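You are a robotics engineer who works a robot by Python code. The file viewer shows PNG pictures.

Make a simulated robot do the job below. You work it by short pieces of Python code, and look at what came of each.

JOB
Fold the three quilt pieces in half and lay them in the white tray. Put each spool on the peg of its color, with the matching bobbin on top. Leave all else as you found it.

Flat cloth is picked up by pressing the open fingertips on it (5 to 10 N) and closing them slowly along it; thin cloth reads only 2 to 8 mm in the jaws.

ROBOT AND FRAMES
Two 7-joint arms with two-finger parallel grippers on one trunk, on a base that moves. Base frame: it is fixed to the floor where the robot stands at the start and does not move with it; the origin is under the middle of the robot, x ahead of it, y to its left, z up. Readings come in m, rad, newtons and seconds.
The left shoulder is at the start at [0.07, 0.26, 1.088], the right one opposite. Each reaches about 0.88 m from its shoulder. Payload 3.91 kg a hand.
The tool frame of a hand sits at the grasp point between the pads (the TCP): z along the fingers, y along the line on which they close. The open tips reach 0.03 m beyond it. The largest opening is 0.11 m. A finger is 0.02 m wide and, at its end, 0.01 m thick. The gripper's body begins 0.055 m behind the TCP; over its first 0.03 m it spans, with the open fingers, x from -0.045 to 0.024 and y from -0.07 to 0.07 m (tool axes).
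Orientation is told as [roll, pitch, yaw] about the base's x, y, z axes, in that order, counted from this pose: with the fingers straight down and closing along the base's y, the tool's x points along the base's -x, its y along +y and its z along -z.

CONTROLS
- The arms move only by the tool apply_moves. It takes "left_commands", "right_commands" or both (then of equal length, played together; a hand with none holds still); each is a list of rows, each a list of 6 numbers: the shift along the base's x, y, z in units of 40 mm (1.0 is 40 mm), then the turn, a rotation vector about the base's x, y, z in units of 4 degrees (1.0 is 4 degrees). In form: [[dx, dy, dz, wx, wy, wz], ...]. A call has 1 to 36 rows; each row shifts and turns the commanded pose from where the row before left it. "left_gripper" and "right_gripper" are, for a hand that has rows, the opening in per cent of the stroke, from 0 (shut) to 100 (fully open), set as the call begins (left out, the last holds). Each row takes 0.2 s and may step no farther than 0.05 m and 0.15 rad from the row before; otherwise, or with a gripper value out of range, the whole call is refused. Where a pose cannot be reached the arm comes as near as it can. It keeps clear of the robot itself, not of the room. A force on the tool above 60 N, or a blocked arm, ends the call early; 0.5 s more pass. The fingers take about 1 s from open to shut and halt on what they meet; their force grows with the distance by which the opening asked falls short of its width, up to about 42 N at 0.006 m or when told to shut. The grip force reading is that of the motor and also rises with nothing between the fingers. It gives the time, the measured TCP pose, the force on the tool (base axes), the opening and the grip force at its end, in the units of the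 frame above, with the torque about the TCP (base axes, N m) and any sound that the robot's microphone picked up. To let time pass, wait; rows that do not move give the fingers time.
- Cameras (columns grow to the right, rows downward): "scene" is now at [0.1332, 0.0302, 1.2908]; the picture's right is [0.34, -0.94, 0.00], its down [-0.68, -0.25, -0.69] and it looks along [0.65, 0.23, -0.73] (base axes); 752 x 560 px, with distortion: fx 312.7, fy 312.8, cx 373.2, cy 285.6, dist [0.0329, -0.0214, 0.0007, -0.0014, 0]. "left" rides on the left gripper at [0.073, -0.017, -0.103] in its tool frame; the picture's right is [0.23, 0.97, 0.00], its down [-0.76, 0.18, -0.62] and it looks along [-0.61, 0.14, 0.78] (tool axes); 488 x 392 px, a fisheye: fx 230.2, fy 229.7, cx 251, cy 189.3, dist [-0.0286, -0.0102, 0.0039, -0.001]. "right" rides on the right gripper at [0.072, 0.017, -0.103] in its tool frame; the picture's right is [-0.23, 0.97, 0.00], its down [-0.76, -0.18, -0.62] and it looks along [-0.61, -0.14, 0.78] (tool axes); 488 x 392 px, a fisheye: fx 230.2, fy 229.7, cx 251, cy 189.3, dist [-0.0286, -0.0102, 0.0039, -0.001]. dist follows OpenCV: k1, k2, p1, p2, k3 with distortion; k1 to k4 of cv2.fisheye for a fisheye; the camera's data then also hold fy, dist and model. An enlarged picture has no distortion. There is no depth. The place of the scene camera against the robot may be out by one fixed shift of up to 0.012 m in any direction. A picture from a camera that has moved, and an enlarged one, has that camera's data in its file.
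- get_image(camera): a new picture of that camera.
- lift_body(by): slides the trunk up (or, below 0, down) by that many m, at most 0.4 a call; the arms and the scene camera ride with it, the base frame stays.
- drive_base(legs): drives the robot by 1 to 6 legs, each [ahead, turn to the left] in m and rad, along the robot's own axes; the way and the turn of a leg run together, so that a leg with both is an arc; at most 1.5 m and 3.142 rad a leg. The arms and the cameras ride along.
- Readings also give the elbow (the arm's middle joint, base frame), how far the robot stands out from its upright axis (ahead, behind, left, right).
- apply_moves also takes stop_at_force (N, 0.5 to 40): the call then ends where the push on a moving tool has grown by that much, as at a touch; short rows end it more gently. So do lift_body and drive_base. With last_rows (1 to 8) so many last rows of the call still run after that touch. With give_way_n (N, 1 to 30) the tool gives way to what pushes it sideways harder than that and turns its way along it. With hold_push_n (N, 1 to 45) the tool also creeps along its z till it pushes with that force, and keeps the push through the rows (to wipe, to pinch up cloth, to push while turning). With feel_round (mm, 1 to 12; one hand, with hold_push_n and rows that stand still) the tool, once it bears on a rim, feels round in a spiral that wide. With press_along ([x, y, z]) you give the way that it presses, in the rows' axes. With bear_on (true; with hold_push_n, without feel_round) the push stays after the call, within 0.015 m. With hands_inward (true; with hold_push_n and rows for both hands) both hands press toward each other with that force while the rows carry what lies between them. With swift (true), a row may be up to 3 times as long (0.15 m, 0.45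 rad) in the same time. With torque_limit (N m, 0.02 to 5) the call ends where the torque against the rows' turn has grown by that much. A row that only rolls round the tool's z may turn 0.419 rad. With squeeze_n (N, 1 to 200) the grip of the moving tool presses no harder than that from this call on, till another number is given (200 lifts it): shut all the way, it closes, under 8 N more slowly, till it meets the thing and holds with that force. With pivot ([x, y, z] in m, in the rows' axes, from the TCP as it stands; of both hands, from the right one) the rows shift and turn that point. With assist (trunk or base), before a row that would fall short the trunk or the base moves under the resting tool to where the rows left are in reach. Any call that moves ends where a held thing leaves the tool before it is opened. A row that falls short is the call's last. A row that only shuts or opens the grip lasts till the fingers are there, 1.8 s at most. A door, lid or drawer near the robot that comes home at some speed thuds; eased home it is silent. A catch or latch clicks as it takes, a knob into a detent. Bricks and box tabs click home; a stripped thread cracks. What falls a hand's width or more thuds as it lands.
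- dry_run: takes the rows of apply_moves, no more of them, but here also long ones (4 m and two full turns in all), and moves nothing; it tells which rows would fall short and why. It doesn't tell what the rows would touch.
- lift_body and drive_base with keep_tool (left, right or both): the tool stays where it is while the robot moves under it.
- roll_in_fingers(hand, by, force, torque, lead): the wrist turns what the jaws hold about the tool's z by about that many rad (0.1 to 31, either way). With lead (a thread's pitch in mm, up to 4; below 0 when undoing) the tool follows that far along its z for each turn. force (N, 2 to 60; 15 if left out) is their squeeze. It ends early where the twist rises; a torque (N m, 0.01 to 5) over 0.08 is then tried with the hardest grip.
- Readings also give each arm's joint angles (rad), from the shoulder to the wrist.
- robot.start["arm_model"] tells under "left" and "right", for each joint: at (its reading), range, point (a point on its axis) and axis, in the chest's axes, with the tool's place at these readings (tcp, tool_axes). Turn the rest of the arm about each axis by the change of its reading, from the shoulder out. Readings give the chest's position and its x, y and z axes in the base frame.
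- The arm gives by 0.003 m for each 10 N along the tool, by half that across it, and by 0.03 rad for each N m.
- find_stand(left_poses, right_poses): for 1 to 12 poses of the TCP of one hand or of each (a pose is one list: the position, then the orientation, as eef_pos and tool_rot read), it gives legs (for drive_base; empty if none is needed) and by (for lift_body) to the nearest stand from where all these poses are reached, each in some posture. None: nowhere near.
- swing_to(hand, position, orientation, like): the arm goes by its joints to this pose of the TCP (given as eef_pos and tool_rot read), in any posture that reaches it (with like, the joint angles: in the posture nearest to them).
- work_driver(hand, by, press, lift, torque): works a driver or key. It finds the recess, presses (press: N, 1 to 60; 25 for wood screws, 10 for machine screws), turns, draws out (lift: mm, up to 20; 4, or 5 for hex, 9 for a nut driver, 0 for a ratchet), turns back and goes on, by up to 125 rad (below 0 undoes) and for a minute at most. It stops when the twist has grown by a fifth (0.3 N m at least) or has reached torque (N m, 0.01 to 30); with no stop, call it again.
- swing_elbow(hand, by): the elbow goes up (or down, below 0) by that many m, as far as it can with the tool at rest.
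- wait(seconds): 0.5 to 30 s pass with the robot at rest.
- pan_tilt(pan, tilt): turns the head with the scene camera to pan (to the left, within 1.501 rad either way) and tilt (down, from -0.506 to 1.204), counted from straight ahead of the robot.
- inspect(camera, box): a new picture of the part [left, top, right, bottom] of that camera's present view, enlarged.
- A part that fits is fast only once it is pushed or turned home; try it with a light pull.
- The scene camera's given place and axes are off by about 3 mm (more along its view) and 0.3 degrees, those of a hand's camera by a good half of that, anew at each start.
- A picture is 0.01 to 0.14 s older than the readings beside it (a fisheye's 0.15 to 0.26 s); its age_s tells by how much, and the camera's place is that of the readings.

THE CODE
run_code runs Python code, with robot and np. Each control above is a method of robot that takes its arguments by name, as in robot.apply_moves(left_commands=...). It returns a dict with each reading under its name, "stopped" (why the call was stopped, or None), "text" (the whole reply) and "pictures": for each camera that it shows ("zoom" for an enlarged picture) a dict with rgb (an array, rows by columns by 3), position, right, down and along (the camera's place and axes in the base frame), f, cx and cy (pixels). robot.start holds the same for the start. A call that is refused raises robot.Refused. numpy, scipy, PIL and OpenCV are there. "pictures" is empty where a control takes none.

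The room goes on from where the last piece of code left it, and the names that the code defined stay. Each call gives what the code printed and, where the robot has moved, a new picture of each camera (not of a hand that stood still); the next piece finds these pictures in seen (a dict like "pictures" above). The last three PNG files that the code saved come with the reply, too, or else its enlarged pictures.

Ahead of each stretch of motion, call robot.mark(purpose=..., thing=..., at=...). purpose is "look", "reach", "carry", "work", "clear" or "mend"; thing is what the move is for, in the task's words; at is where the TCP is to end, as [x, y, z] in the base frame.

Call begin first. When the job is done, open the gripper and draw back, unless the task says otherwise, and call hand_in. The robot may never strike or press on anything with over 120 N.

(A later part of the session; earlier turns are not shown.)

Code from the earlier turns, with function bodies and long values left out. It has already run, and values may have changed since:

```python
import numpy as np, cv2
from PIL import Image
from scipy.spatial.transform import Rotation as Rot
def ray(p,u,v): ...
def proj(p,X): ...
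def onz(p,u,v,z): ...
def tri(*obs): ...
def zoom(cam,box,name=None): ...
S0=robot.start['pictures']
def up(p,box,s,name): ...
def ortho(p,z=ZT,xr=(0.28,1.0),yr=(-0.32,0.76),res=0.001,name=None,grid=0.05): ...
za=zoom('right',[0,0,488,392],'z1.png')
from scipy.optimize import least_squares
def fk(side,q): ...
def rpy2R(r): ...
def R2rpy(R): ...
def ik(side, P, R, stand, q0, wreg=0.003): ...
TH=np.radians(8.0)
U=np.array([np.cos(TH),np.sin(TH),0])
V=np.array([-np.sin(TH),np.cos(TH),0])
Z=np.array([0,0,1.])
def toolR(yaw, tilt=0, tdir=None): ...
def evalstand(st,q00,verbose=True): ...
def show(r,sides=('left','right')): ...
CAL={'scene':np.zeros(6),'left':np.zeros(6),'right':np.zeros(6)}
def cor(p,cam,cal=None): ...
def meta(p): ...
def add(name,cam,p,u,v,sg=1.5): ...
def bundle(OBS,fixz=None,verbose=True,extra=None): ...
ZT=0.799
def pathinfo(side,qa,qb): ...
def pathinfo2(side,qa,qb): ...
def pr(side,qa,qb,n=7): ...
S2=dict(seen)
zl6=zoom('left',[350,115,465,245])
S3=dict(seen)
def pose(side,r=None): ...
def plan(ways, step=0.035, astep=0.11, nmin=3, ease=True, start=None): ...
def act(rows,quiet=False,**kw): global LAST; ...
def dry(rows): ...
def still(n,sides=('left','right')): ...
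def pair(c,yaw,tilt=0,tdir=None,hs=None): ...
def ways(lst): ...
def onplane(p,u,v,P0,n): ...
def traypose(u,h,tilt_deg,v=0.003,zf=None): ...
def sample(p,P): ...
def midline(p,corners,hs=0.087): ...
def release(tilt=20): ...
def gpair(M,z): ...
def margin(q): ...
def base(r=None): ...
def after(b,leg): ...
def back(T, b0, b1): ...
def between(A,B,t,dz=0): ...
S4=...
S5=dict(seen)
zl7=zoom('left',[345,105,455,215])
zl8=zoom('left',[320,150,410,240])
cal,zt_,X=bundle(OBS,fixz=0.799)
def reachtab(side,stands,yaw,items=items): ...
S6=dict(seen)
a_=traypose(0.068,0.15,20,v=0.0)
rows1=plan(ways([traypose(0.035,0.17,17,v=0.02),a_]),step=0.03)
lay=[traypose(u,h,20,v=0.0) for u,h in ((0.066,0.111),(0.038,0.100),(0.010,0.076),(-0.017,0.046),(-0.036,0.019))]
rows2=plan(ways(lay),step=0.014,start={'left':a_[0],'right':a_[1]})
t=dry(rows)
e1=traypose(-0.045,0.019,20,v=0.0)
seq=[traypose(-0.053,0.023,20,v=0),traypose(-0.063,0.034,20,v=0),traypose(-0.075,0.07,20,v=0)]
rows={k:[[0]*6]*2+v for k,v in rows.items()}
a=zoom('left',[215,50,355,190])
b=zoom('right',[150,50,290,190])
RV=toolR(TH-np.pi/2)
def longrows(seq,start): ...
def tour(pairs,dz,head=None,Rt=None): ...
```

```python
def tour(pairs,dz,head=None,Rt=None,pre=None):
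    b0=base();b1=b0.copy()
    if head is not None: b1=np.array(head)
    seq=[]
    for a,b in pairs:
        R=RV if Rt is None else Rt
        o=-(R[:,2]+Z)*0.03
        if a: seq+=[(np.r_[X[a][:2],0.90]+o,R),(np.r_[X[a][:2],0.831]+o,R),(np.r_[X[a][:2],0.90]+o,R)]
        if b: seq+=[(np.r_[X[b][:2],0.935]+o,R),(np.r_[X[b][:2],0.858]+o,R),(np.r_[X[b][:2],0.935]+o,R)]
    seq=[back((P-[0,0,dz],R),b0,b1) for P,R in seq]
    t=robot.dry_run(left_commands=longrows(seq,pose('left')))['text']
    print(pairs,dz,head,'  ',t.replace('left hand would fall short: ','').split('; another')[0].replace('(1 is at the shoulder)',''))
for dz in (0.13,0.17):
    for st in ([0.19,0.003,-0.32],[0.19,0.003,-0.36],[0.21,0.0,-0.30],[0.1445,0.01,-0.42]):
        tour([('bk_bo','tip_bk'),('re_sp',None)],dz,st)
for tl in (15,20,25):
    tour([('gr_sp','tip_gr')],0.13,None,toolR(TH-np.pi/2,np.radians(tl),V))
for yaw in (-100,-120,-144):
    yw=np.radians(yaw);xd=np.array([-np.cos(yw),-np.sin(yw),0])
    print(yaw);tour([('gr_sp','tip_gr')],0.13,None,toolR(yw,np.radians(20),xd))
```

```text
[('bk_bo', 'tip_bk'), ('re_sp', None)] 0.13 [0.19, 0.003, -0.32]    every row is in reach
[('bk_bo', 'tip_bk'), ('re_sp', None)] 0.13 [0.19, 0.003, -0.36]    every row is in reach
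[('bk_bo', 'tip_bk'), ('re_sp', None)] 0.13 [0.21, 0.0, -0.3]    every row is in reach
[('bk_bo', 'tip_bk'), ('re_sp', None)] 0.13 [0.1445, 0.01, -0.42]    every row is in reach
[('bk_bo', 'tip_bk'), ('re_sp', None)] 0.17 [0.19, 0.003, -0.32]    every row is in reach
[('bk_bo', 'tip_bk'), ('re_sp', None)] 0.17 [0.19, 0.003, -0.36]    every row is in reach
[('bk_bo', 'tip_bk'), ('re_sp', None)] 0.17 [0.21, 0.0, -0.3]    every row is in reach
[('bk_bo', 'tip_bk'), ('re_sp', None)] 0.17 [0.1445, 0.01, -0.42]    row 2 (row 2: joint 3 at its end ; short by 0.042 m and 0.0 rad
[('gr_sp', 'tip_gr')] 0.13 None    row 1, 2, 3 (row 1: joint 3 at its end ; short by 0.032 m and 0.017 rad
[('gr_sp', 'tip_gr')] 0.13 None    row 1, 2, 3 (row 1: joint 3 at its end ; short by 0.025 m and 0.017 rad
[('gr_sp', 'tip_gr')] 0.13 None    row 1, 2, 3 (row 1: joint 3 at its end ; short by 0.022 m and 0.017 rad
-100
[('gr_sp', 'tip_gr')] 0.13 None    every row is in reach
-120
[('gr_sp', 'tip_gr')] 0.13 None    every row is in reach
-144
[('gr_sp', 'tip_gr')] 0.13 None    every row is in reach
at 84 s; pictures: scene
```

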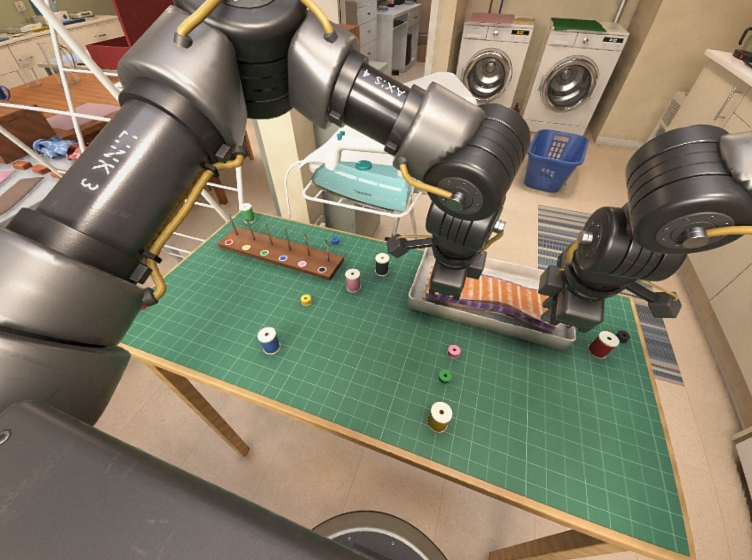

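```python
robot.mark(purpose='clear',thing='orange quilt piece',at=list(pose('left')[0]+[0,0,0.13]))
LAST=robot.lift_body(by=0.13);show(LAST);print(LAST['chest position'])
zs7=zoom('scene',[390,270,570,400],'z1.png')
zl11=zoom('left',[215,45,345,175]);zr12=zoom('right',[150,45,290,185])
Image.fromarray(np.hstack([zl11['rgb'],zr12['rgb']])).save('z2.png')
```

```text
t 85.7 stopped None
left [0.666  0.1203 1.03  ] [ 0.354  0.002 -1.408] F [ 0.6 -0.2  0.2] w 0.0139 gf 0.0 q [ 2.02  0.03 -1.98  1.82 -1.17 -0.01  1.78] elb [0.521, 0.314, 1.373]
right [ 0.6919 -0.051   1.0297] [-0.344  0.002  1.726] F [ 0.2 -0.2 -0.1] w 0.0139 gf 0.2 q [ 2.09  0.3  -2.12  2.01 -1.05 -0.05  1.65] elb [0.59, -0.271, 1.39]
[0.1451, 0.0104, 1.2201]
at 86 s; pictures: scene, right, left, z1.png, z2.png
```

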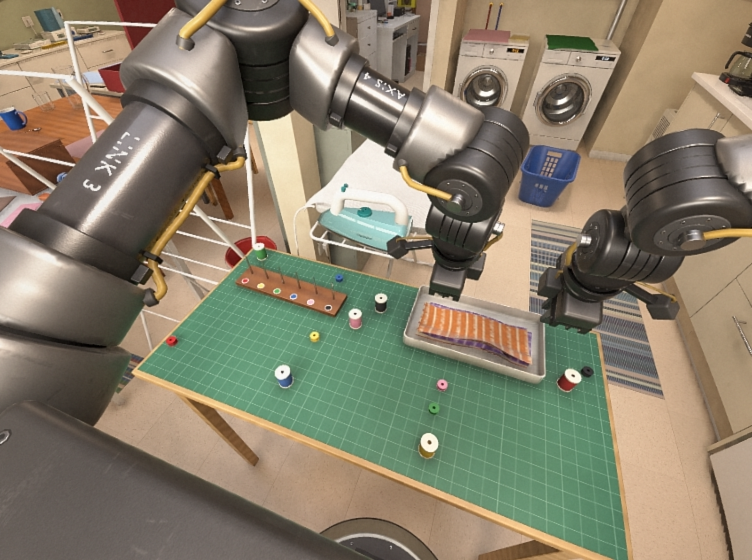

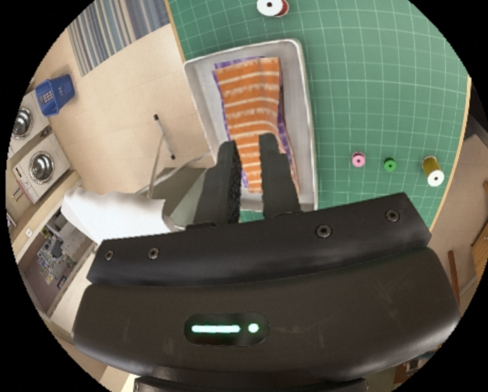

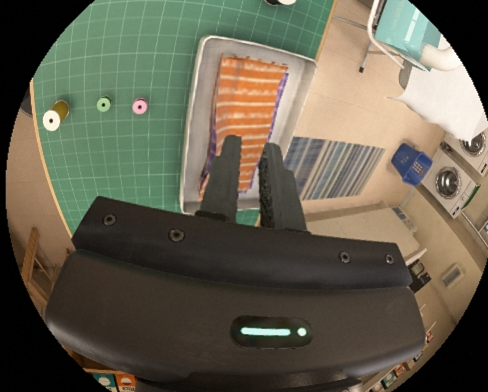

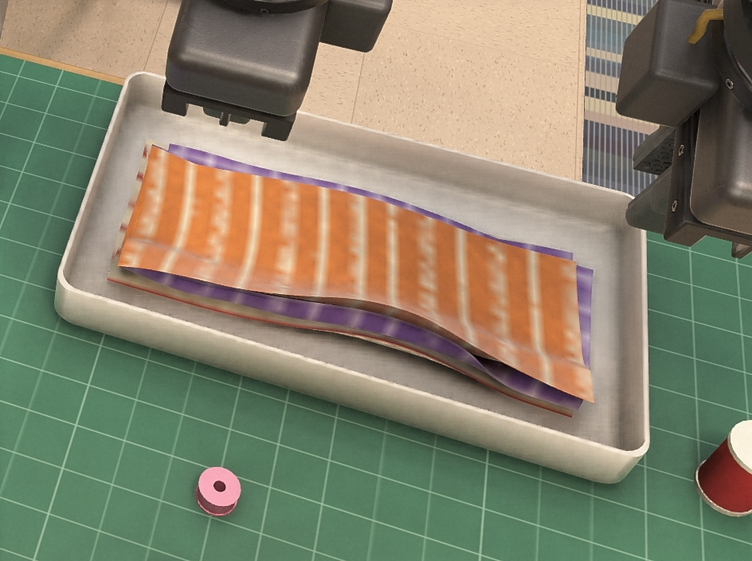

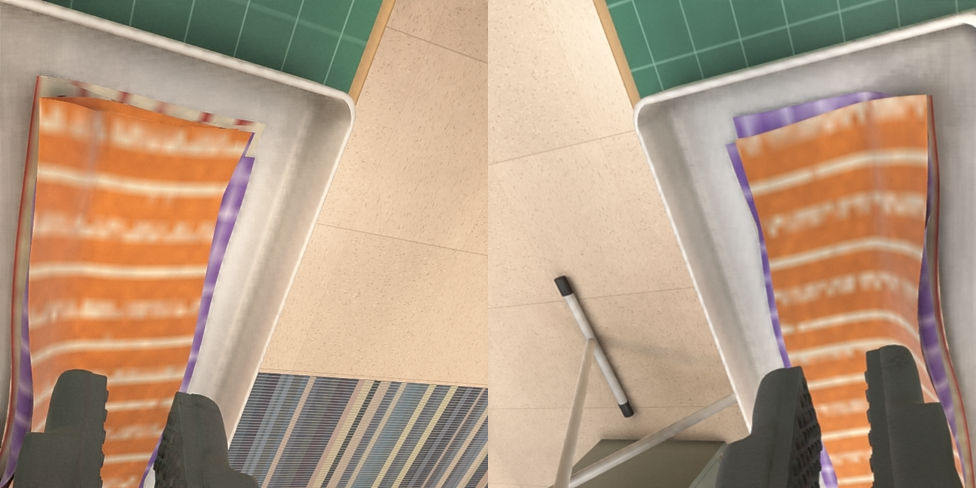

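```python
cs=cor(zs7,'scene');cr=cor(zr12,'right');cl=cor(zl11,'left')
for a,b in [((594,403),(927,96)),((550,383),(925,158)),((468,337),(920,250)),((393,303),(916,333)),((575,261),(738,139)),((533,259),(752,195))]:
    print(tri((cs,*a),(cr,b[0]-488,b[1])))
for a,b in [((119,265),(42,98)),((152,146),(254,133)),((108,278),(38,75))]:
    print(tri((cs,*a),(cl,*b)))
```

```text
(array([ 0.7251, -0.0809,  0.8289]), [0.0001, 0.0001])
(array([ 0.7249, -0.0585,  0.8311]), [0.0005, 0.0005])
(array([ 0.7284, -0.0172,  0.8333]), [0.0022, 0.0022])
(array([0.7288, 0.0235, 0.8366]), [0.0013, 0.0013])
(array([ 0.8281, -0.0611,  0.809 ]), [0.0008, 0.0008])
(array([ 0.8209, -0.0377,  0.8107]), [0.003, 0.003])
(array([0.6873, 0.16  , 0.8335]), [0.0021, 0.0021])
(array([0.7874, 0.1791, 0.8198]), [0.0021, 0.0021])
(array([0.6887, 0.1653, 0.8157]), [0.0019, 0.0019])
at 86 s; pictures: none, as the robot has not moved
```

```python
print('wood leg right-rear',onz(cor(za,'right'),48,118,0),'shelf foot',onz(cor(za,'right'),135,238,0),onz(cor(za,'right'),62,168,0))
PK=np.array([0.565,-0.29,1.03]);RK=toolR(TH+np.pi/2)
Ph=np.array([0.7255,0.2775,0.895])
pl,Rl=pose('left');pr_,Rr=pose('right')
rows=plan({'left':[between((pl,Rl),(Ph,RV),0.6,0.015),(Ph,RV)],'right':[between((pr_,Rr),(PK,RK),0.6),(PK,RK)]},step=0.035)
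t=dry(rows)
if 'every row' in t:
    robot.mark(purpose='reach',thing='black spool',at=[0.7255,0.2775,0.841])
    act(rows,left_gripper=50,right_gripper=50)
    print(proj(cor(seen['left'],'left'),[[0.7255,0.2775,0.843]]))
```

```text
wood leg right-rear [-0.2388 -1.2512  0.    ] shelf foot [ 0.7553 -1.4845  0.    ] [ 0.0008 -1.5004  0.    ]
dry: every row is in reach
t 88.2 stopped None
left [0.7246 0.2778 0.8958] [ 0.    -0.002 -1.435] F [ 0.2 -0.5  0. ] w 0.0551 gf 0.1 q [ 1.73  0.22 -2.2   1.28 -1.04  0.31  1.09] elb [0.535, 0.389, 1.262]
right [ 0.5643 -0.2908  1.0307] [-0.002  0.     1.714] F [ 0.2  0.3 -0.1] w 0.0551 gf 0.1 q [ 2.27  0.98 -2.21  2.41 -1.28  0.22  1.34] elb [0.482, -0.5071, 1.354]
[[287.2598  -8.0271]]
at 88 s; pictures: scene, right, left
```

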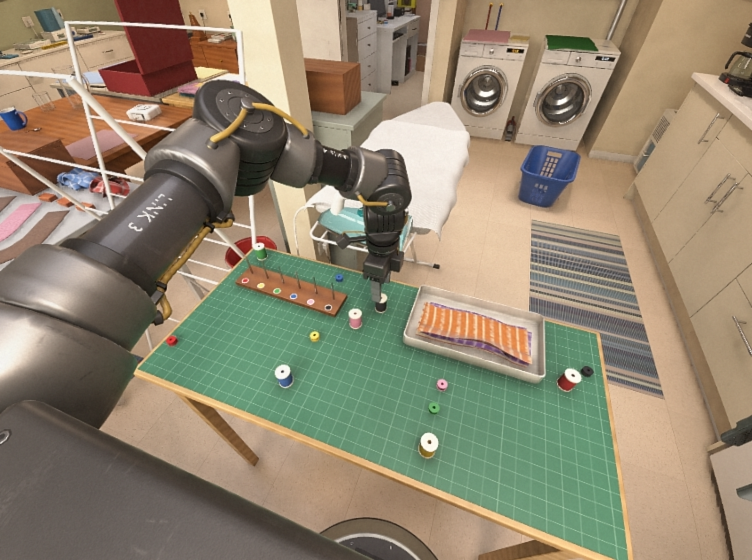

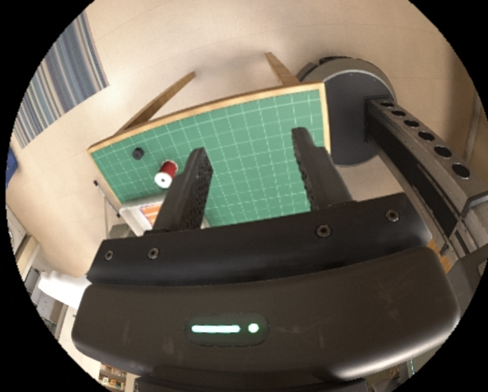

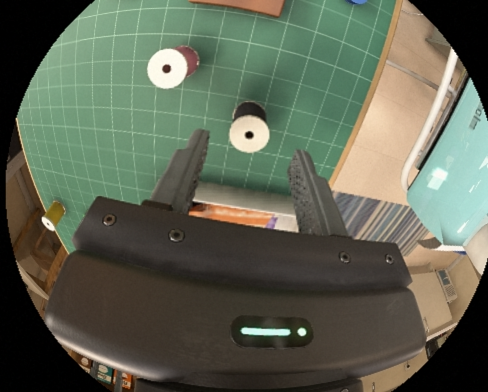

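```python
def zoomat(cam,P,half=40,pic=None):
    p=pic or robot.get_image(camera=cam)['pictures'][cam]
    u,v=proj(cor(p,cam),P)[0];W,H=p['rgb'].shape[1],p['rgb'].shape[0]
    hw=half;hh=half if cam!='scene' else half*0.745
    u=np.clip(u,hw,W-hw);v=np.clip(v,hh,H-hh)
    return zoom(cam,[round(u-hw),round(v-hh),round(u+hw),round(v+hh)])
def rect(p,P,half=0.025,res=0.0001):
    g=np.arange(-half,half+res/2,res)
    G=np.array(P)+(-g)[:,None,None]*np.array([1.,0,0])+(-g)[None,:,None]*np.array([0,1.,0])
    return sample(p,G),g
def circfit(pts):
    A=np.c_[2*pts,np.ones(len(pts))];b=(pts**2).sum(1);s_=np.linalg.lstsq(A,b,rcond=None)[0]
    return s_[:2],np.sqrt(s_[2]+s_[0]**2+s_[1]**2)
def edgecircle(im,c,r0,r1,angs=None):
    g=cv2.GaussianBlur(im.astype(np.float32),(0,0),1.0);rs=np.arange(r0,r1,0.25);pts=[]
    for a in (angs if angs is not None else np.linspace(0,2*np.pi,120,endpoint=False)):
        xs=(c[0]+rs*np.cos(a)).astype(np.float32)[None];ys=(c[1]+rs*np.sin(a)).astype(np.float32)[None]
        l=cv2.remap(g,xs,ys,cv2.INTER_LINEAR)[0];d=np.linalg.norm(l[4:]-l[:-4],axis=1)
        i=np.argmax(d)+2;pts.append([c[0]+rs[i]*np.cos(a),c[1]+rs[i]*np.sin(a)])
    pts=np.array(pts);best=None;rng=np.random.default_rng(0)
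    for _ in range(300):
        cc,rr=circfit(pts[rng.choice(len(pts),3,replace=False)])
        if not r0<rr<r1: continue
        inl=abs(np.linalg.norm(pts-cc,axis=1)-rr)<1.5
        if best is None or inl.sum()>best.sum(): best=inl
    cc,rr=circfit(pts[best]);return cc,rr,best.mean()
def findhole(z,cam,P,kind,search=0.007,name=None):
    # returns the hole's centre on the plane z=P[2]
    p=cor(z,cam);res=0.0001;im,g=rect(p,P,0.025,res);n=len(g)//2
    rh=dict(sp=35,bo=31)[kind]
    f=im.astype(np.float32);yy,xx=np.mgrid[-60:61,-60:61];rr=np.hypot(xx,yy)
    kin=(rr<rh-4).astype(np.float32);kout=((rr>rh+4)&(rr<58)).astype(np.float32);kin/=kin.sum();kout/=kout.sum()
    gray=f.mean(2);mo=cv2.filter2D(gray,-1,kout);vo=np.sqrt(np.maximum(cv2.filter2D(gray**2,-1,kout)-mo**2,0))
    sc=(mo-cv2.filter2D(gray,-1,kin))-1.5*vo
    m=int(search/res);sub=sc[n-m:n+m+1,n-m:n+m+1];i,j=np.unravel_index(np.argmax(sub),sub.shape);c=np.array([j+n-m,i+n-m],float)
    c,r_,q=edgecircle(im,c,rh-14,rh+14);c,r_,q=edgecircle(im,c,r_-7,r_+7)
    ro=dict(sp=160,bo=105)[kind]
    c2,r2,q2=edgecircle(im,c,ro-16,ro+16)
    W=lambda c:np.array([P[0]-(c[1]-n)*res,P[1]-(c[0]-n)*res,P[2]])
    vis=im.copy()
    for cc,r__,col in ((c,r_,(255,0,255)),(c2,r2,(0,255,255))): cv2.circle(vis,(int(round(cc[0]*8)),int(round(cc[1]*8))),int(round(r__*8)),col,1,cv2.LINE_AA,3)
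    if name: Image.fromarray(np.hstack([cv2.resize(z['rgb'],(int(z['rgb'].shape[1]*len(g)/z['rgb'].shape[0]),len(g))),vis])).save(name)
    print('  hole',W(c),'d %.4f q %.2f'%(2*r_*res,q),' rim',W(c2),'d %.4f q %.2f'%(2*r2*res,q2))
    return W(c),W(c2),proj(p,W(c))[0]
CAL['left']=np.array([0,0,0,-0.004,0,-0.001])
P=np.array([0.7255,0.2775,0.843]);z1=zoomat('left',P,45,seen['left'])
h,hr,uv=findhole(z1,'left',P,'sp',name='z1.png')
L2=[('bk_sp',meta(z1),*uv)]
P=np.array([0.653,0.3095,0.843]);z2=zoomat('left',P,45,seen['left'])
h2,hr2,uv=findhole(z2,'left',P,'sp',name='z2.png');L2.append(('pi_sp',meta(z2),*uv))
```

```text
hole [0.7239 0.2775 0.843 ] d 0.0070 q 0.97  rim [0.7239 0.2775 0.843 ] d 0.0297 q 0.67
  hole [0.6514 0.3082 0.843 ] d 0.0069 q 1.00  rim [0.6514 0.3082 0.843 ] d 0.0297 q 1.00
at 88 s; pictures: z1.png, z2.png
```

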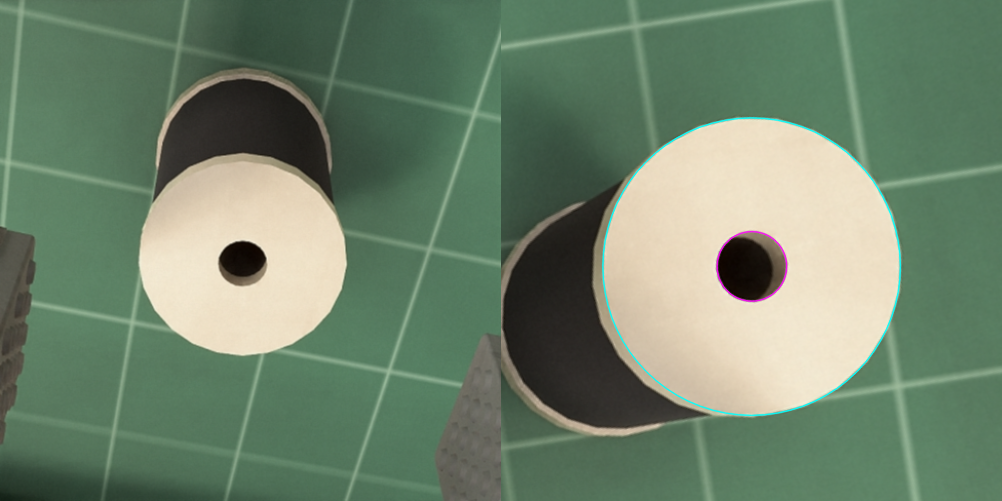

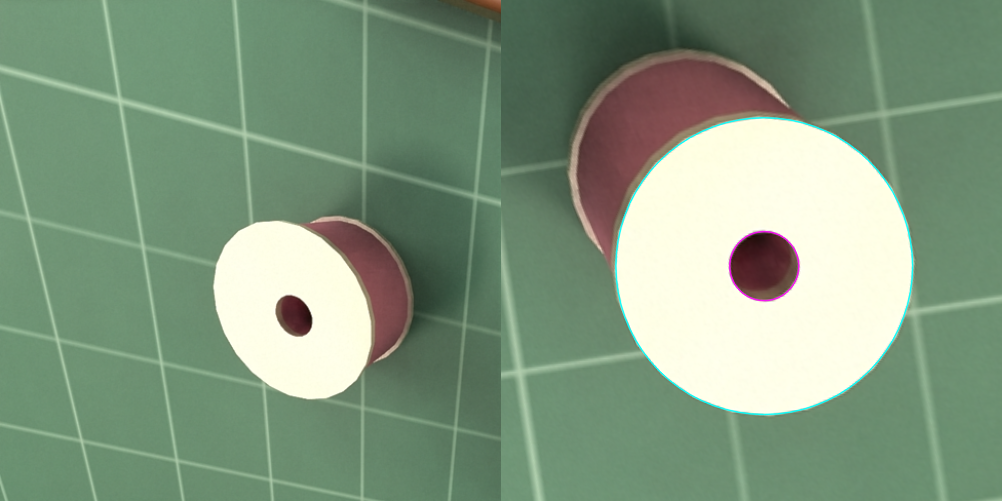

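```python
def goL(pts,R=None,step=0.03,quiet=False,check=True,pre=0,post=0,**kw):
    seq=[(np.array(p,float),RV if R is None else R) if not isinstance(p,tuple) else p for p in pts]
    rows=plan({'left':seq},step=step,nmin=kw.pop('nmin',3))
    rows={k:[[0]*6]*pre+v+[[0]*6]*post for k,v in rows.items()}
    if check:
        t=robot.dry_run(**rows)['text']
        if 'every row' not in t: raise RuntimeError(t)
    return act(rows,quiet=quiet,**kw)
def pic(cam='left'): return LAST['pictures'].get(cam) or robot.get_image(camera=cam)['pictures'][cam]
def intool(Pw,r=None):
    p,R=pose('left',r);return R.T@(Pw-p)
goL([[h[0],h[1],0.841]],step=0.02)
z1=zoomat('left',h,55,pic());hb,_,uv=findhole(z1,'left',h,'sp',name='z1.png');L2.append(('bk_sp',meta(z1),*uv))
print('tri',tri(*[(cor(o[1],'left'),o[2],o[3]) for o in L2 if o[0]=='bk_sp']),'in tool',intool(hb))
act(still(3,('left',)),left_gripper=0,squeeze_n=15)
z2=zoomat('left',h,55,pic());hc,_,uv=findhole(z2,'left',h,'sp',name='z2.png');print('in tool',intool(hc))
```

```text
t 89.6 stopped None
left [0.724  0.2769 0.8411] [ 0.    -0.002 -1.435] F [ 0.  -0.3  0.1] w 0.0551 gf 0.2 q [ 1.62  0.19 -2.22  1.2  -0.98  0.26  1.06] elb [0.54, 0.382, 1.221]
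  hole [0.724  0.2755 0.843 ] d 0.0070 q 0.97  rim [0.724  0.2755 0.843 ] d 0.0300 q 0.68
tri (array([0.7225, 0.2805, 0.85  ]), [0.0003, 0.0003]) in tool [-0.0014 -0.0002 -0.0019]
t 92.3 stopped None
left [0.724  0.2768 0.8413] [ 0.     0.    -1.426] F [ 0.1 -0.1  0.4] w 0.0293 gf 12.5 q [ 1.62  0.19 -2.21  1.2  -0.99  0.26  1.07] elb [0.54, 0.381, 1.221]
  hole [0.7243 0.2757 0.843 ] d 0.0070 q 0.96  rim [0.7242 0.2766 0.843 ] d 0.0315 q 0.47
in tool [-0.0011  0.0002 -0.0017]
at 92 s; pictures: scene, left, z1.png, z2.png
```

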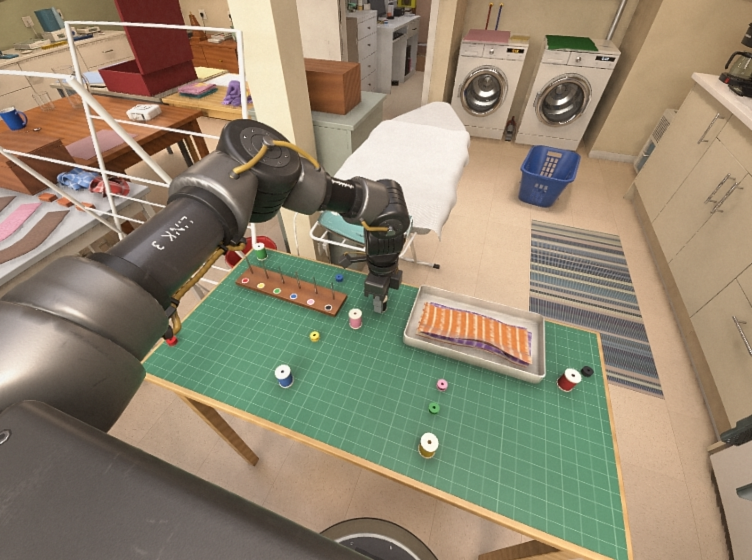

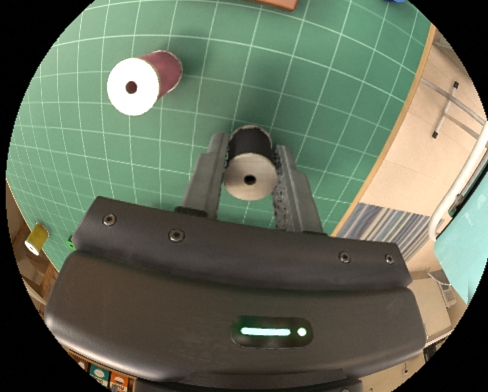

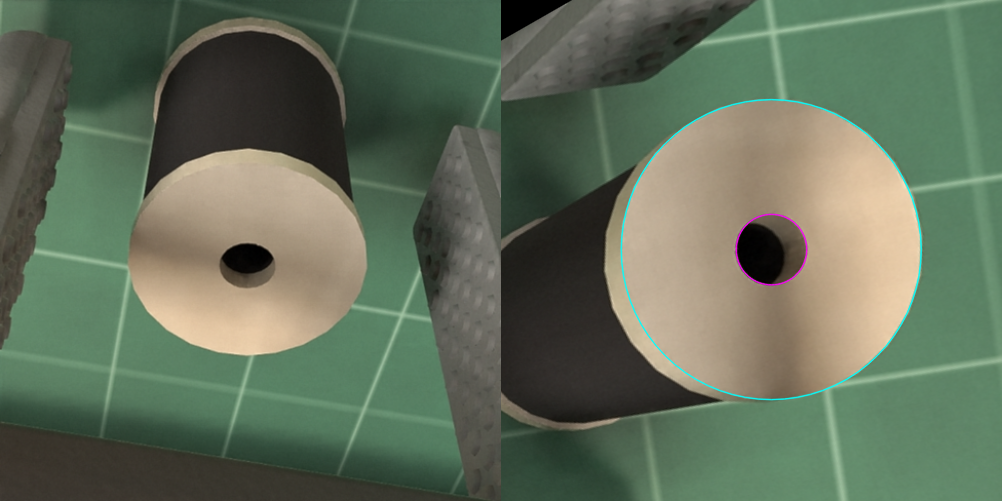

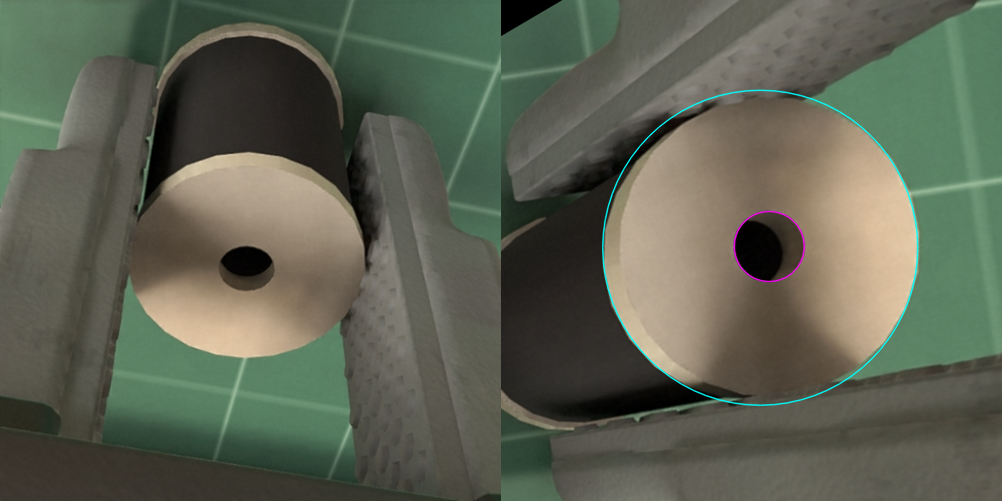

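```python
from scipy import ndimage as ndi
def rays(p,uv):
    x=(uv[:,0]-p['cx'])/p['f'];y=(uv[:,1]-p['cy'])/p.get('fy',p['f'])
    if p.get('model')=='fisheye':
        rd=np.hypot(x,y);k=p['dist'];th=rd.copy()
        for _ in range(15): th=rd/(1+k[0]*th**2+k[1]*th**4+k[2]*th**6+k[3]*th**8)
        s_=np.sin(th)/np.maximum(rd,1e-9);return np.c_[x*s_,y*s_,np.cos(th)]
    if p.get('model')=='radial':
        K=np.array([[p['f'],0,p['cx']],[0,p['fy'],p['cy']],[0,0,1.]])
        n=cv2.undistortPoints(uv[:,None].astype(np.float64),K,np.array(p['dist']))[:,0];x,y=n[:,0],n[:,1]
    d=np.c_[x,y,np.ones(len(x))];return d/np.linalg.norm(d,axis=1)[:,None]
def ground(p,dc,z):
    A=np.stack([p['right'],p['down'],p['along']],1);w=dc@A.T
    return p['position']+w*((z-p['position'][2])/w[:,2])[:,None]
def gridpts(p,cam,half=0.2,res=0.0005,name=None):
    q=cor(p,cam);c=np.r_[q['position'][:2],ZT];g=np.arange(-half,half,res)
    G=c+g[:,None,None]*U+g[None,:,None]*V;im=sample(q,G).astype(np.float32)
    green=(im[...,1]>im[...,0]*1.08)&(im[...,1]>im[...,2]*1.02)&(im[...,1]>40)
    green=ndi.binary_erosion(ndi.binary_closing(green,iterations=1),iterations=8)
    gr=im[...,0]+im[...,2];out=[];vis=im.astype(np.uint8).copy()
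    for ax in (0,1):
        sg=[2.0,2.0];sg[1-ax]=5;o=[0,0];o[ax]=2
        Rr=-ndi.gaussian_filter(gr,sg,order=o);a=np.roll(Rr,1,ax);b=np.roll(Rr,-1,ax)
        thr=0.35*np.percentile(Rr[green],98)
        m=green&(Rr>a)&(Rr>=b)&(Rr>thr);idx=np.argwhere(m);idx=idx[idx[:,1-ax]%6==0]
        A_,B_,C_=a[idx[:,0],idx[:,1]],Rr[idx[:,0],idx[:,1]],b[idx[:,0],idx[:,1]]
        f=idx.astype(float);f[:,ax]+=0.5*(A_-C_)/(A_-2*B_+C_)
        Pw=c+(-half+f[:,:1]*res)*U+(-half+f[:,1:]*res)*V
        out.append(rays(p,proj(q,Pw)));vis[idx[:,0],idx[:,1]]=(255,0,0)
    if name: Image.fromarray(vis[::-1,::-1]).save(name)
    return out
def gridphase(p,cam,D):
    q=cor(p,cam);o=[]
    for ax,E in ((0,U),(1,V)):
        s_=ground(q,D[ax],ZT)@E;ps=np.arange(0.022,0.028,0.00002)
        am=np.array([np.exp(2j*np.pi*s_/pp).mean() for pp in ps]);i=np.argmax(abs(am));o.append((round(ps[i],5),round(abs(am[i]),2),len(s_)))
    return o
LP={'s0':S0['left'],'s2':S2['left'],'s3':S3['left'],'s4':S4['left'],'s5':S5['left'],'s6':S6['left'],'g1':robot.get_image(camera='left')['pictures']['left']}
GD={}
for k,p in LP.items():
    GD[k]=gridpts(p,'left',half=0.2 if p['position'][2]>1.0 else 0.15,name='z1.png' if k=='g1' else ('z2.png' if k=='s6' else None));print(k,p['position'],gridphase(p,'left',GD[k]))
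```

```text
Traceback (most recent call last):
  File "code62", line 39, in <module>
    LP={'s0':S0['left'],'s2':S2['left'],'s3':S3['left'],'s4':S4['left'],'s5':S5['left'],'s6':S6['left'],'g1':robot.get_image(camera='left')['pictures']['left']}
                                                             ~~^^^^^^^^
KeyError: 'left'
at 92 s; pictures: none, as the robot has not moved
```

```python
LP={'s0':S0['left'],'s2':S2['left'],'s3':S3['left'],'s5':S5['left'],'s6':S6['left'],'g1':robot.get_image(camera='left')['pictures']['left']}
GD={}
for k,p in LP.items():
    GD[k]=gridpts(p,'left',half=0.2 if p['position'][2]>1.0 else 0.15,name='z1.png' if k=='g1' else ('z2.png' if k=='s6' else None));print(k,p['position'],gridphase(p,'left',GD[k]))
```

```text
s0 [0.3607 0.3701 1.109 ] [(np.float64(0.02548), np.float64(0.99), 88), (np.float64(0.02548), np.float64(0.98), 134)]
s2 [0.3888 0.3836 1.1013] [(np.float64(0.02566), np.float64(0.96), 67), (np.float64(0.02528), np.float64(0.94), 68)]
s3 [0.5206 0.0792 1.0931] [(np.float64(0.02556), np.float64(0.94), 258), (np.float64(0.0256), np.float64(0.79), 259)]
s5 [0.4365 0.6722 1.0668] [(np.float64(0.02562), np.float64(0.99), 208), (np.float64(0.02556), np.float64(0.72), 200)]
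s6 [0.6484 0.3223 1.12  ] [(np.float64(0.02544), np.float64(0.99), 908), (np.float64(0.02568), np.float64(0.91), 886)]
g1 [0.6976 0.3454 0.944 ] [(np.float64(0.0256), np.float64(0.99), 451), (np.float64(0.02586), np.float64(0.97), 443)]
at 92 s; pictures: z2.png, z1.png
```

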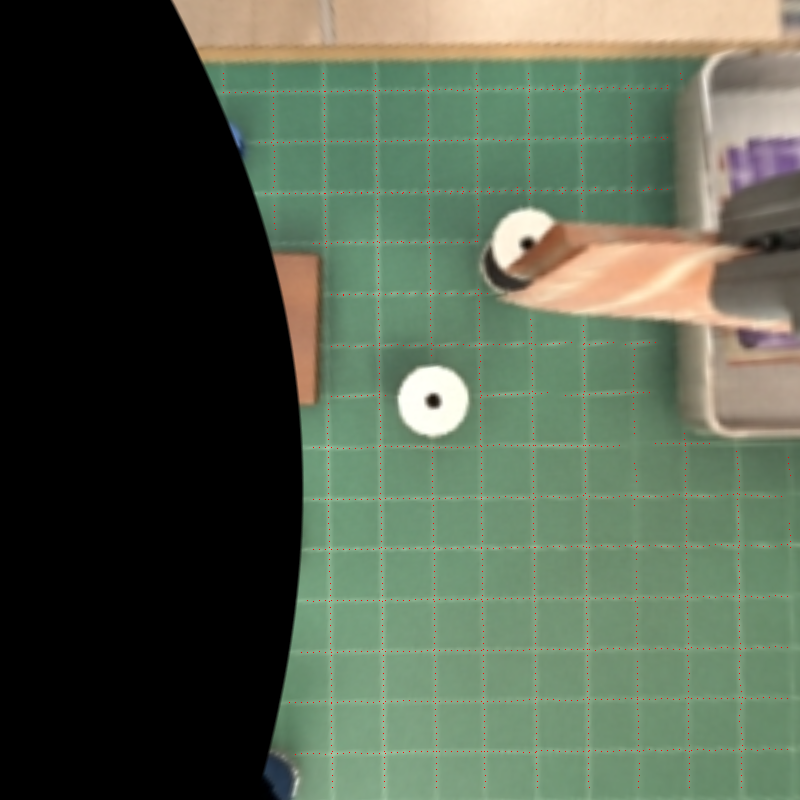

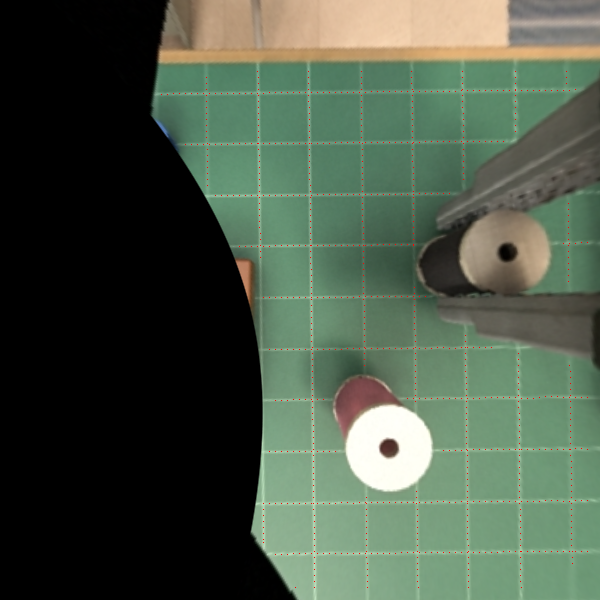

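```python
PITCH=0.0254
def gres(q,D,G):
    th,u0,v0=G;E=[np.array([np.cos(th),np.sin(th),0]),np.array([-np.sin(th),np.cos(th),0])];r=[]
    for ax in (0,1):
        s_=(ground(q,D[ax],ZT)-[0.6,0.3,0])@E[ax]-(u0,v0)[ax];r.append((s_+PITCH/2)%PITCH-PITCH/2)
    return np.concatenate(r)
q=cor(LP['s6'],'left');th0=np.radians(8.4)
E=[np.array([np.cos(th0),np.sin(th0),0]),np.array([-np.sin(th0),np.cos(th0),0])]
G0=np.r_[th0,[np.angle(np.exp(2j*np.pi*((ground(q,GD['s6'][ax],ZT)-[0.6,0.3,0])@E[ax])/PITCH).mean())/2/np.pi*PITCH for ax in (0,1)]]
def fitall(keys,sp=0.0007,sr=0.002):
    def f(x):
        G=x[:3];c=x[3:9];r=[c[:3]/0.003,c[3:]/0.006]
        for i,k in enumerate(keys):
            d=x[9+6*i:15+6*i];rr=gres(cor(LP[k],'left',{'left':c+d}),GD[k],G)/0.0004
            r+=[np.sign(rr)*np.sqrt(np.log1p(rr**2)),d[:3]/sp,d[3:]/sr]
        return np.concatenate(r)
    x=np.r_[G0,CAL['left'],np.zeros(6*len(keys))];s_=least_squares(f,x,x_scale=0.001);x=s_.x
    print('grid',np.degrees(x[0]),x[1:3],'cal',x[3:9])
    for i,k in enumerate(keys):
        d=x[9+6*i:15+6*i];q=cor(LP[k],'left',{'left':x[3:9]+d});rr=gres(q,GD[k],x[:3])
        print(k,d,'world shift',q['position']-LP[k]['position'],'med res %.5f'%np.median(abs(rr)))
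    return x
x=fitall(list(LP))
```

```text
grid 8.513422007547884 [ 0.0037 -0.0007] cal [ 0.0017 -0.0008  0.0011 -0.0039 -0.0008 -0.0001]
s0 [-0.0001  0.0002  0.0002 -0.0022 -0.0002  0.0001] world shift [-0.      0.0016 -0.0014] med res 0.00031
s2 [-0.0005 -0.0002 -0.001  -0.0005  0.003  -0.0025] world shift [-0.0002  0.0001 -0.0016] med res 0.00018
s3 [ 0.0013 -0.0002  0.0004  0.0002 -0.0007 -0.0013] world shift [ 0.0028  0.0009 -0.0019] med res 0.00024
s5 [ 0.0002 -0.0005 -0.0003 -0.0004 -0.0017  0.0011] world shift [ 0.0016  0.0011 -0.0015] med res 0.00018
s6 [-0.0003  0.0007  0.0005  0.0013 -0.0007  0.0012] world shift [ 0.0018 -0.0004 -0.0012] med res 0.00025
g1 [-0.0006 -0.      0.0001  0.0012  0.0002  0.0014] world shift [ 0.001   0.0003 -0.0015] med res 0.00017
at 92 s; pictures: none, as the robot has not moved
```

```python
GRID=x[:3].copy();CAL['left']=x[3:9].copy()
def loc(p,cam='left',verbose=True,half=None):
    h_=p['position'][2]-ZT
    D=gridpts(p,cam,half=half or min(0.22,max(0.15,h_*0.8)))
    def f(d):
        rr=gres(cor(p,cam,{cam:CAL[cam]+d}),D,GRID)/0.0004
        return np.r_[np.sign(rr)*np.sqrt(np.log1p(rr**2)),d[:3]/0.001,d[3:]/0.003]
    def f0(d):
        rr=gres(cor(p,cam,{cam:CAL[cam]+d}),D,GRID)/0.002
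        return np.r_[np.sign(rr)*np.sqrt(np.log1p(rr**2)),d[:3]/0.0005,d[3:]/0.001]
    d=least_squares(f0,np.zeros(6),x_scale=0.001).x
    d=least_squares(f,d,x_scale=0.001).x;q=cor(p,cam,{cam:CAL[cam]+d});rr=gres(q,D,GRID)
    if verbose: print('  loc',d,'n',[len(a) for a in D],'med %.5f'%np.median(abs(rr)))
    return q
def put(z,q):
    z=dict(z)
    for k in ('position','right','down','along'): z[k]=q[k]
    return z
CAL['id']=np.zeros(6)
LQ={k:loc(p) for k,p in LP.items()}
# pink spool height from several placed views
obs=[]
zp_=put(zoomat('left',[0.6514,0.3082,0.844],40,LP['g1']),LQ['g1'])
for z in (zp_,LQ['s6'],put(zl6,LQ['s2'])):
    _,_,uv=findhole(z,'id',np.array([0.6524,0.3092,0.844]),'sp');obs.append((z,*uv))
print(tri(*obs),tri(obs[0],obs[2]))
# pegs and dots
LQ['s5b']=None
for n,o in dict(dot_re=[(zl7,'s5',92,205)],dot_ye=[(zl8,'s5',177,101)],dot_gr=[(zl8,'s5',99,216)],dot_bk=[(zl6,'s2',263,267)],dot_pi=[(zl6,'s2',385,311)]).items():
    z,k,u,v=o[0];print(n,[onz(put(z,LQ[k]),u,v,zz) for zz in (0.817,0.819)])
```

```text
loc [ 0.0004 -0.0001  0.     -0.0034 -0.0014 -0.0011] n [97, 152] med 0.00031
  loc [-0.0008  0.0003 -0.001  -0.0012  0.0043 -0.0045] n [81, 86] med 0.00016
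  loc [ 0.0017 -0.0001  0.0004  0.0008 -0.0018 -0.0023] n [276, 280] med 0.00024
  loc [ 0.0004 -0.0006 -0.0004 -0.001  -0.0023  0.0009] n [205, 200] med 0.00019
  loc [ 0.0001  0.0011  0.0009  0.0029 -0.002   0.0009] n [1042, 992] med 0.00027
  loc [-0.0006 -0.      0.0001  0.0013  0.0002  0.0014] n [447, 441] med 0.00017
  hole [0.6531 0.3086 0.844 ] d 0.0068 q 1.00  rim [0.6531 0.3086 0.844 ] d 0.0291 q 1.00
  hole [0.6515 0.3078 0.844 ] d 0.0058 q 0.45  rim [0.6515 0.3079 0.844 ] d 0.0299 q 0.53
  hole [0.6495 0.3087 0.844 ] d 0.0068 q 0.78  rim [0.6496 0.3088 0.844 ] d 0.0300 q 0.54
(array([0.6518, 0.3078, 0.8417]), [0.0002, 0.0003, 0.0003]) (array([0.652 , 0.3079, 0.8417]), [0.0002, 0.0002])
dot_re [array([0.6247, 0.6359, 0.817 ]), array([0.6232, 0.6363, 0.819 ])]
dot_ye [array([0.6299, 0.5866, 0.817 ]), array([0.6283, 0.5873, 0.819 ])]
dot_gr [array([0.6358, 0.5368, 0.817 ]), array([0.6342, 0.5379, 0.819 ])]
dot_bk [array([0.6518, 0.3886, 0.817 ]), array([0.65  , 0.3886, 0.819 ])]
dot_pi [array([0.6462, 0.4381, 0.817 ]), array([0.6444, 0.4377, 0.819 ])]
at 92 s; pictures: 212_zoom.png
```

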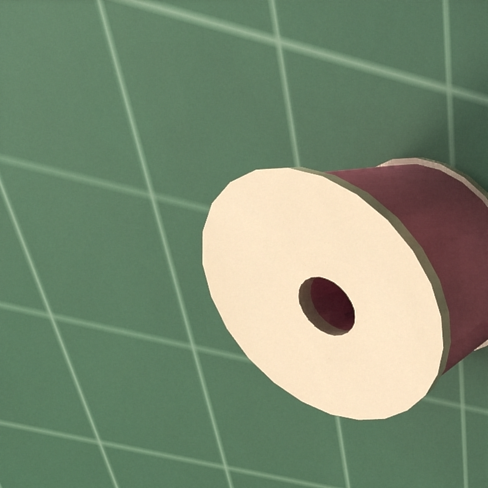

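```python
ZS=0.841
def camA(q): return np.stack([q['right'],q['down'],q['along']],1)
def inhand(q,Pguess,kind,name=None,half=55):
    z=put(zoomat('left',Pguess,half,q),q) if False else put(zoomat_q(q,Pguess,half),q)
    h,_,_=findhole(z,'id',Pguess,kind,name=name);return h
def zoomat_q(q,P,half):
    u,v=proj(q,P)[0];u=np.clip(u,half,488-half);v=np.clip(v,half,392-half)
    return zoom('left',[round(u-half),round(v-half),round(u+half),round(v+half)])
q=LQ['g1'];h=inhand(q,np.array([0.7245,0.277,ZS]),'sp')
HELD=dict(top=camA(q).T@(h-q['position']),bot=camA(q).T@(np.r_[h[:2],ZT]-q['position']),kind='sp')
print(HELD,intool(h))
PEG={'bk':np.array([0.6828,0.3920]),'pi':np.array([0.6773,0.4416]),'bl':np.array([0.6719,0.4912]),'gr':np.array([0.6665,0.5408]),'ye':np.array([0.661,0.5904]),'re':np.array([0.6556,0.640])}
p0=pose('left')[0];off=p0[:2]-h[:2];tg=np.r_[PEG['bk']+off,0.932]
robot.mark(purpose='carry',thing='black spool',at=[tg[0],tg[1],0.859])
goL([p0+[0,0,0.03],np.r_[p0[:2]+0.35*(tg-p0)[:2],0.925],np.r_[p0[:2]+0.75*(tg-p0)[:2],0.937],tg],step=0.028)
q=loc(robot.get_image(camera='left')['pictures']['left']);QH=q
print('spool bottom',q['position']+camA(q)@HELD['bot'],'top',q['position']+camA(q)@HELD['top'])
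h2=inhand(q,q['position']+camA(q)@HELD['top'],'sp')
zh1=put(zoom('left',[205,10,335,140],'z1.png'),q)
zh2=zoomat('scene',[0.683,0.392,0.875],45);Image.fromarray(zh2['rgb']).save('z2.png')
```

```text
hole [0.7254 0.2758 0.841 ] d 0.0070 q 0.99  rim [0.7251 0.2766 0.841 ] d 0.0316 q 0.50
{'top': array([-0.0005, -0.0051,  0.126 ]), 'bot': array([-0.0005, -0.0313,  0.1588]), 'kind': 'sp'} [-0.0012  0.0012  0.0003]
t 94.6 stopped None
left [0.6812 0.3935 0.9319] [-0.002  0.    -1.436] F [-0.2 -0.3 -0.2] w 0.0293 gf 12.1 q [ 1.83  0.52 -2.18  1.48 -1.1   0.26  0.94] elb [0.482, 0.49, 1.289]
  loc [ 0.0002 -0.0003  0.0002  0.0002 -0.0002  0.0002] n [641, 651] med 0.00021
spool bottom [0.6831 0.3927 0.8895] top [0.6832 0.3928 0.9315]
  hole [0.6832 0.3927 0.9315] d 0.0070 q 1.00  rim [0.6832 0.3927 0.9315] d 0.0300 q 0.44
at 95 s; pictures: scene, left, z1.png, z2.png
```

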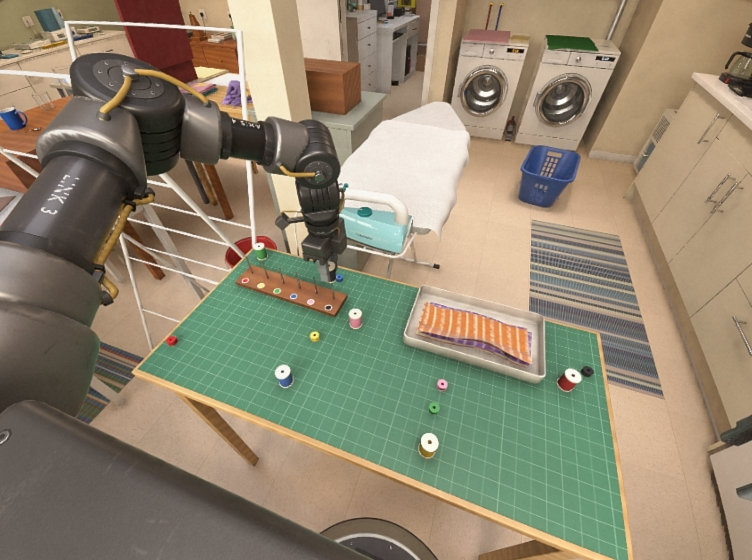

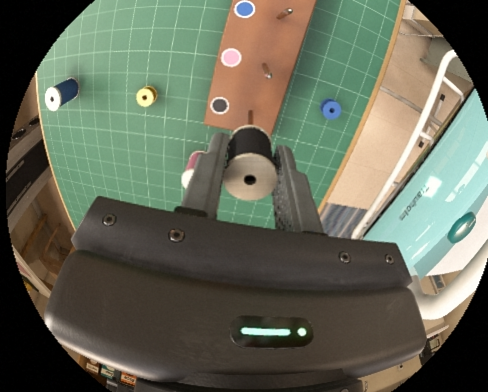

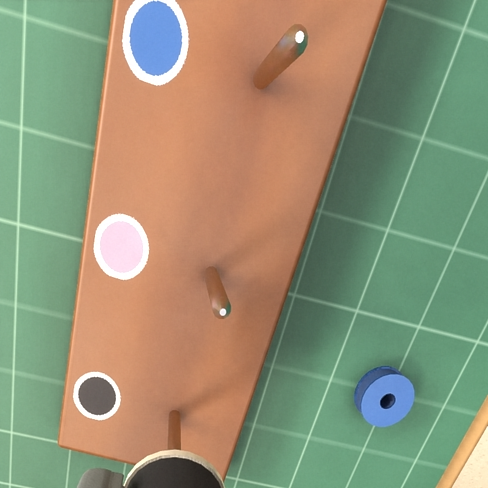

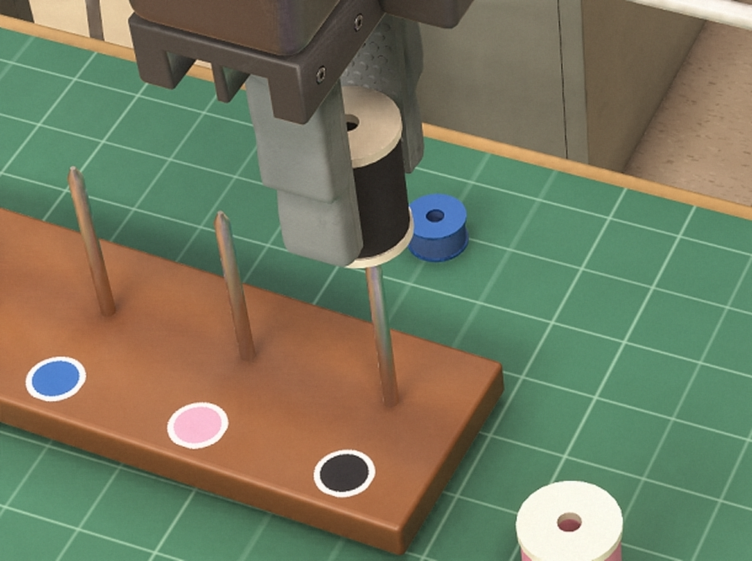

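```python
def blob(z,u,v,r=9,fr=0.75):
    g=z['rgb'].astype(float).min(2);u0,v0=int(u),int(v);w=g[v0-r:v0+r+1,u0-r:u0+r+1];m=np.clip(w-(w.min()+fr*(w.max()-w.min())),0,None)
    yy,xx=np.mgrid[v0-r:v0+r+1,u0-r:u0+r+1];return (m*xx).sum()/m.sum(),(m*yy).sum()/m.sum()
def finddot(z,P):
    res=0.0001;im,g=rect(z,P,0.016,res);n=len(g)//2
    w=im.astype(float).min(2);yy,xx=np.mgrid[-100:101,-100:101];rr=np.hypot(xx,yy);k=((rr>74)&(rr<86)).astype(np.float32)-0.5*((rr>92)&(rr<99)).astype(np.float32)
    sc=cv2.filter2D(w.astype(np.float32),-1,k);m=50;sub=sc[n-m:n+m+1,n-m:n+m+1];i,j=np.unravel_index(np.argmax(sub),sub.shape)
    c,r_,q_=edgecircle(im,np.array([j+n-m,i+n-m],float),80,105)
    return np.array([P[0]-(c[1]-n)*res,P[1]-(c[0]-n)*res,P[2]]),2*r_*res,q_
tp=blob(zh1,223,312);tb=blob(zh1,299,37);print(tp,tb)
print('pink tip',onz(zh1,*tp,0.88),tri((zh1,*tp),(put(zl6,LQ['s2']),782-488,415.5)))
print('blue tip',onz(zh1,*tb,0.88))
D_={}
for n,P in (('bk',[0.6518,0.3886]),('pi',[0.6462,0.4381]),('bl',[0.641,0.4875])):
    d=finddot(zh1,np.r_[P,0.817]);D_[n]=d[0];print(n,d)
print('dot pi tri',tri((zh1,*proj(zh1,D_['pi'])[0]),(put(zl6,LQ['s2']),385.3,311)))
print('dot bk tri',tri((zh1,*proj(zh1,D_['bk'])[0]),(put(zl6,LQ['s2']),263,267)))
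vis=cv2.resize(zh1['rgb'],None,fx=2,fy=2,interpolation=cv2.INTER_CUBIC)
dpk=onz(zh1,*tp,0.88)[:2]-D_['pi'][:2];print('tip - dot',dpk,onz(zh1,*tb,0.88)[:2]-D_['bl'][:2])
pk=D_['bk'][:2]+dpk;print('black peg',pk,'spool',(QH['position']+camA(QH)@HELD['bot']))
for xy in (pk,D_['pi'][:2]+dpk,D_['bl'][:2]+dpk):
    uv=proj(zh1,[np.r_[xy,0.817],np.r_[xy,0.88]])*2+0.5
    cv2.line(vis,tuple(int(a*8) for a in uv[0]),tuple(int(a*8) for a in uv[1]),(0,255,0),1,cv2.LINE_AA,3)
Image.fromarray(vis).save('z1.png')
```

```text
(np.float64(222.58604206500956), np.float64(311.5172084130019)) (np.float64(299.2323757822514), np.float64(36.55658599110307))
pink tip [0.6779 0.4409 0.88  ] (array([0.678 , 0.4411, 0.8783]), [0.0004, 0.0004])
blue tip [0.6723 0.4901 0.88  ]
bk (array([0.6528, 0.3877, 0.817 ]), np.float64(0.018245148086330286), np.float64(0.9))
pi (array([0.6473, 0.4371, 0.817 ]), np.float64(0.01829666940112557), np.float64(0.95))
bl (array([0.6417, 0.4865, 0.817 ]), np.float64(0.018218304299597428), np.float64(0.7083333333333334))
dot pi tri (array([0.6471, 0.4377, 0.8163]), [0.0006, 0.0006])
dot bk tri (array([0.6526, 0.3881, 0.8165]), [0.0006, 0.0006])
tip - dot [0.0306 0.0038] [0.0306 0.0035]
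black peg [0.6834 0.3915] spool [0.6831 0.3927 0.8895]
at 95 s; pictures: z1.png
```

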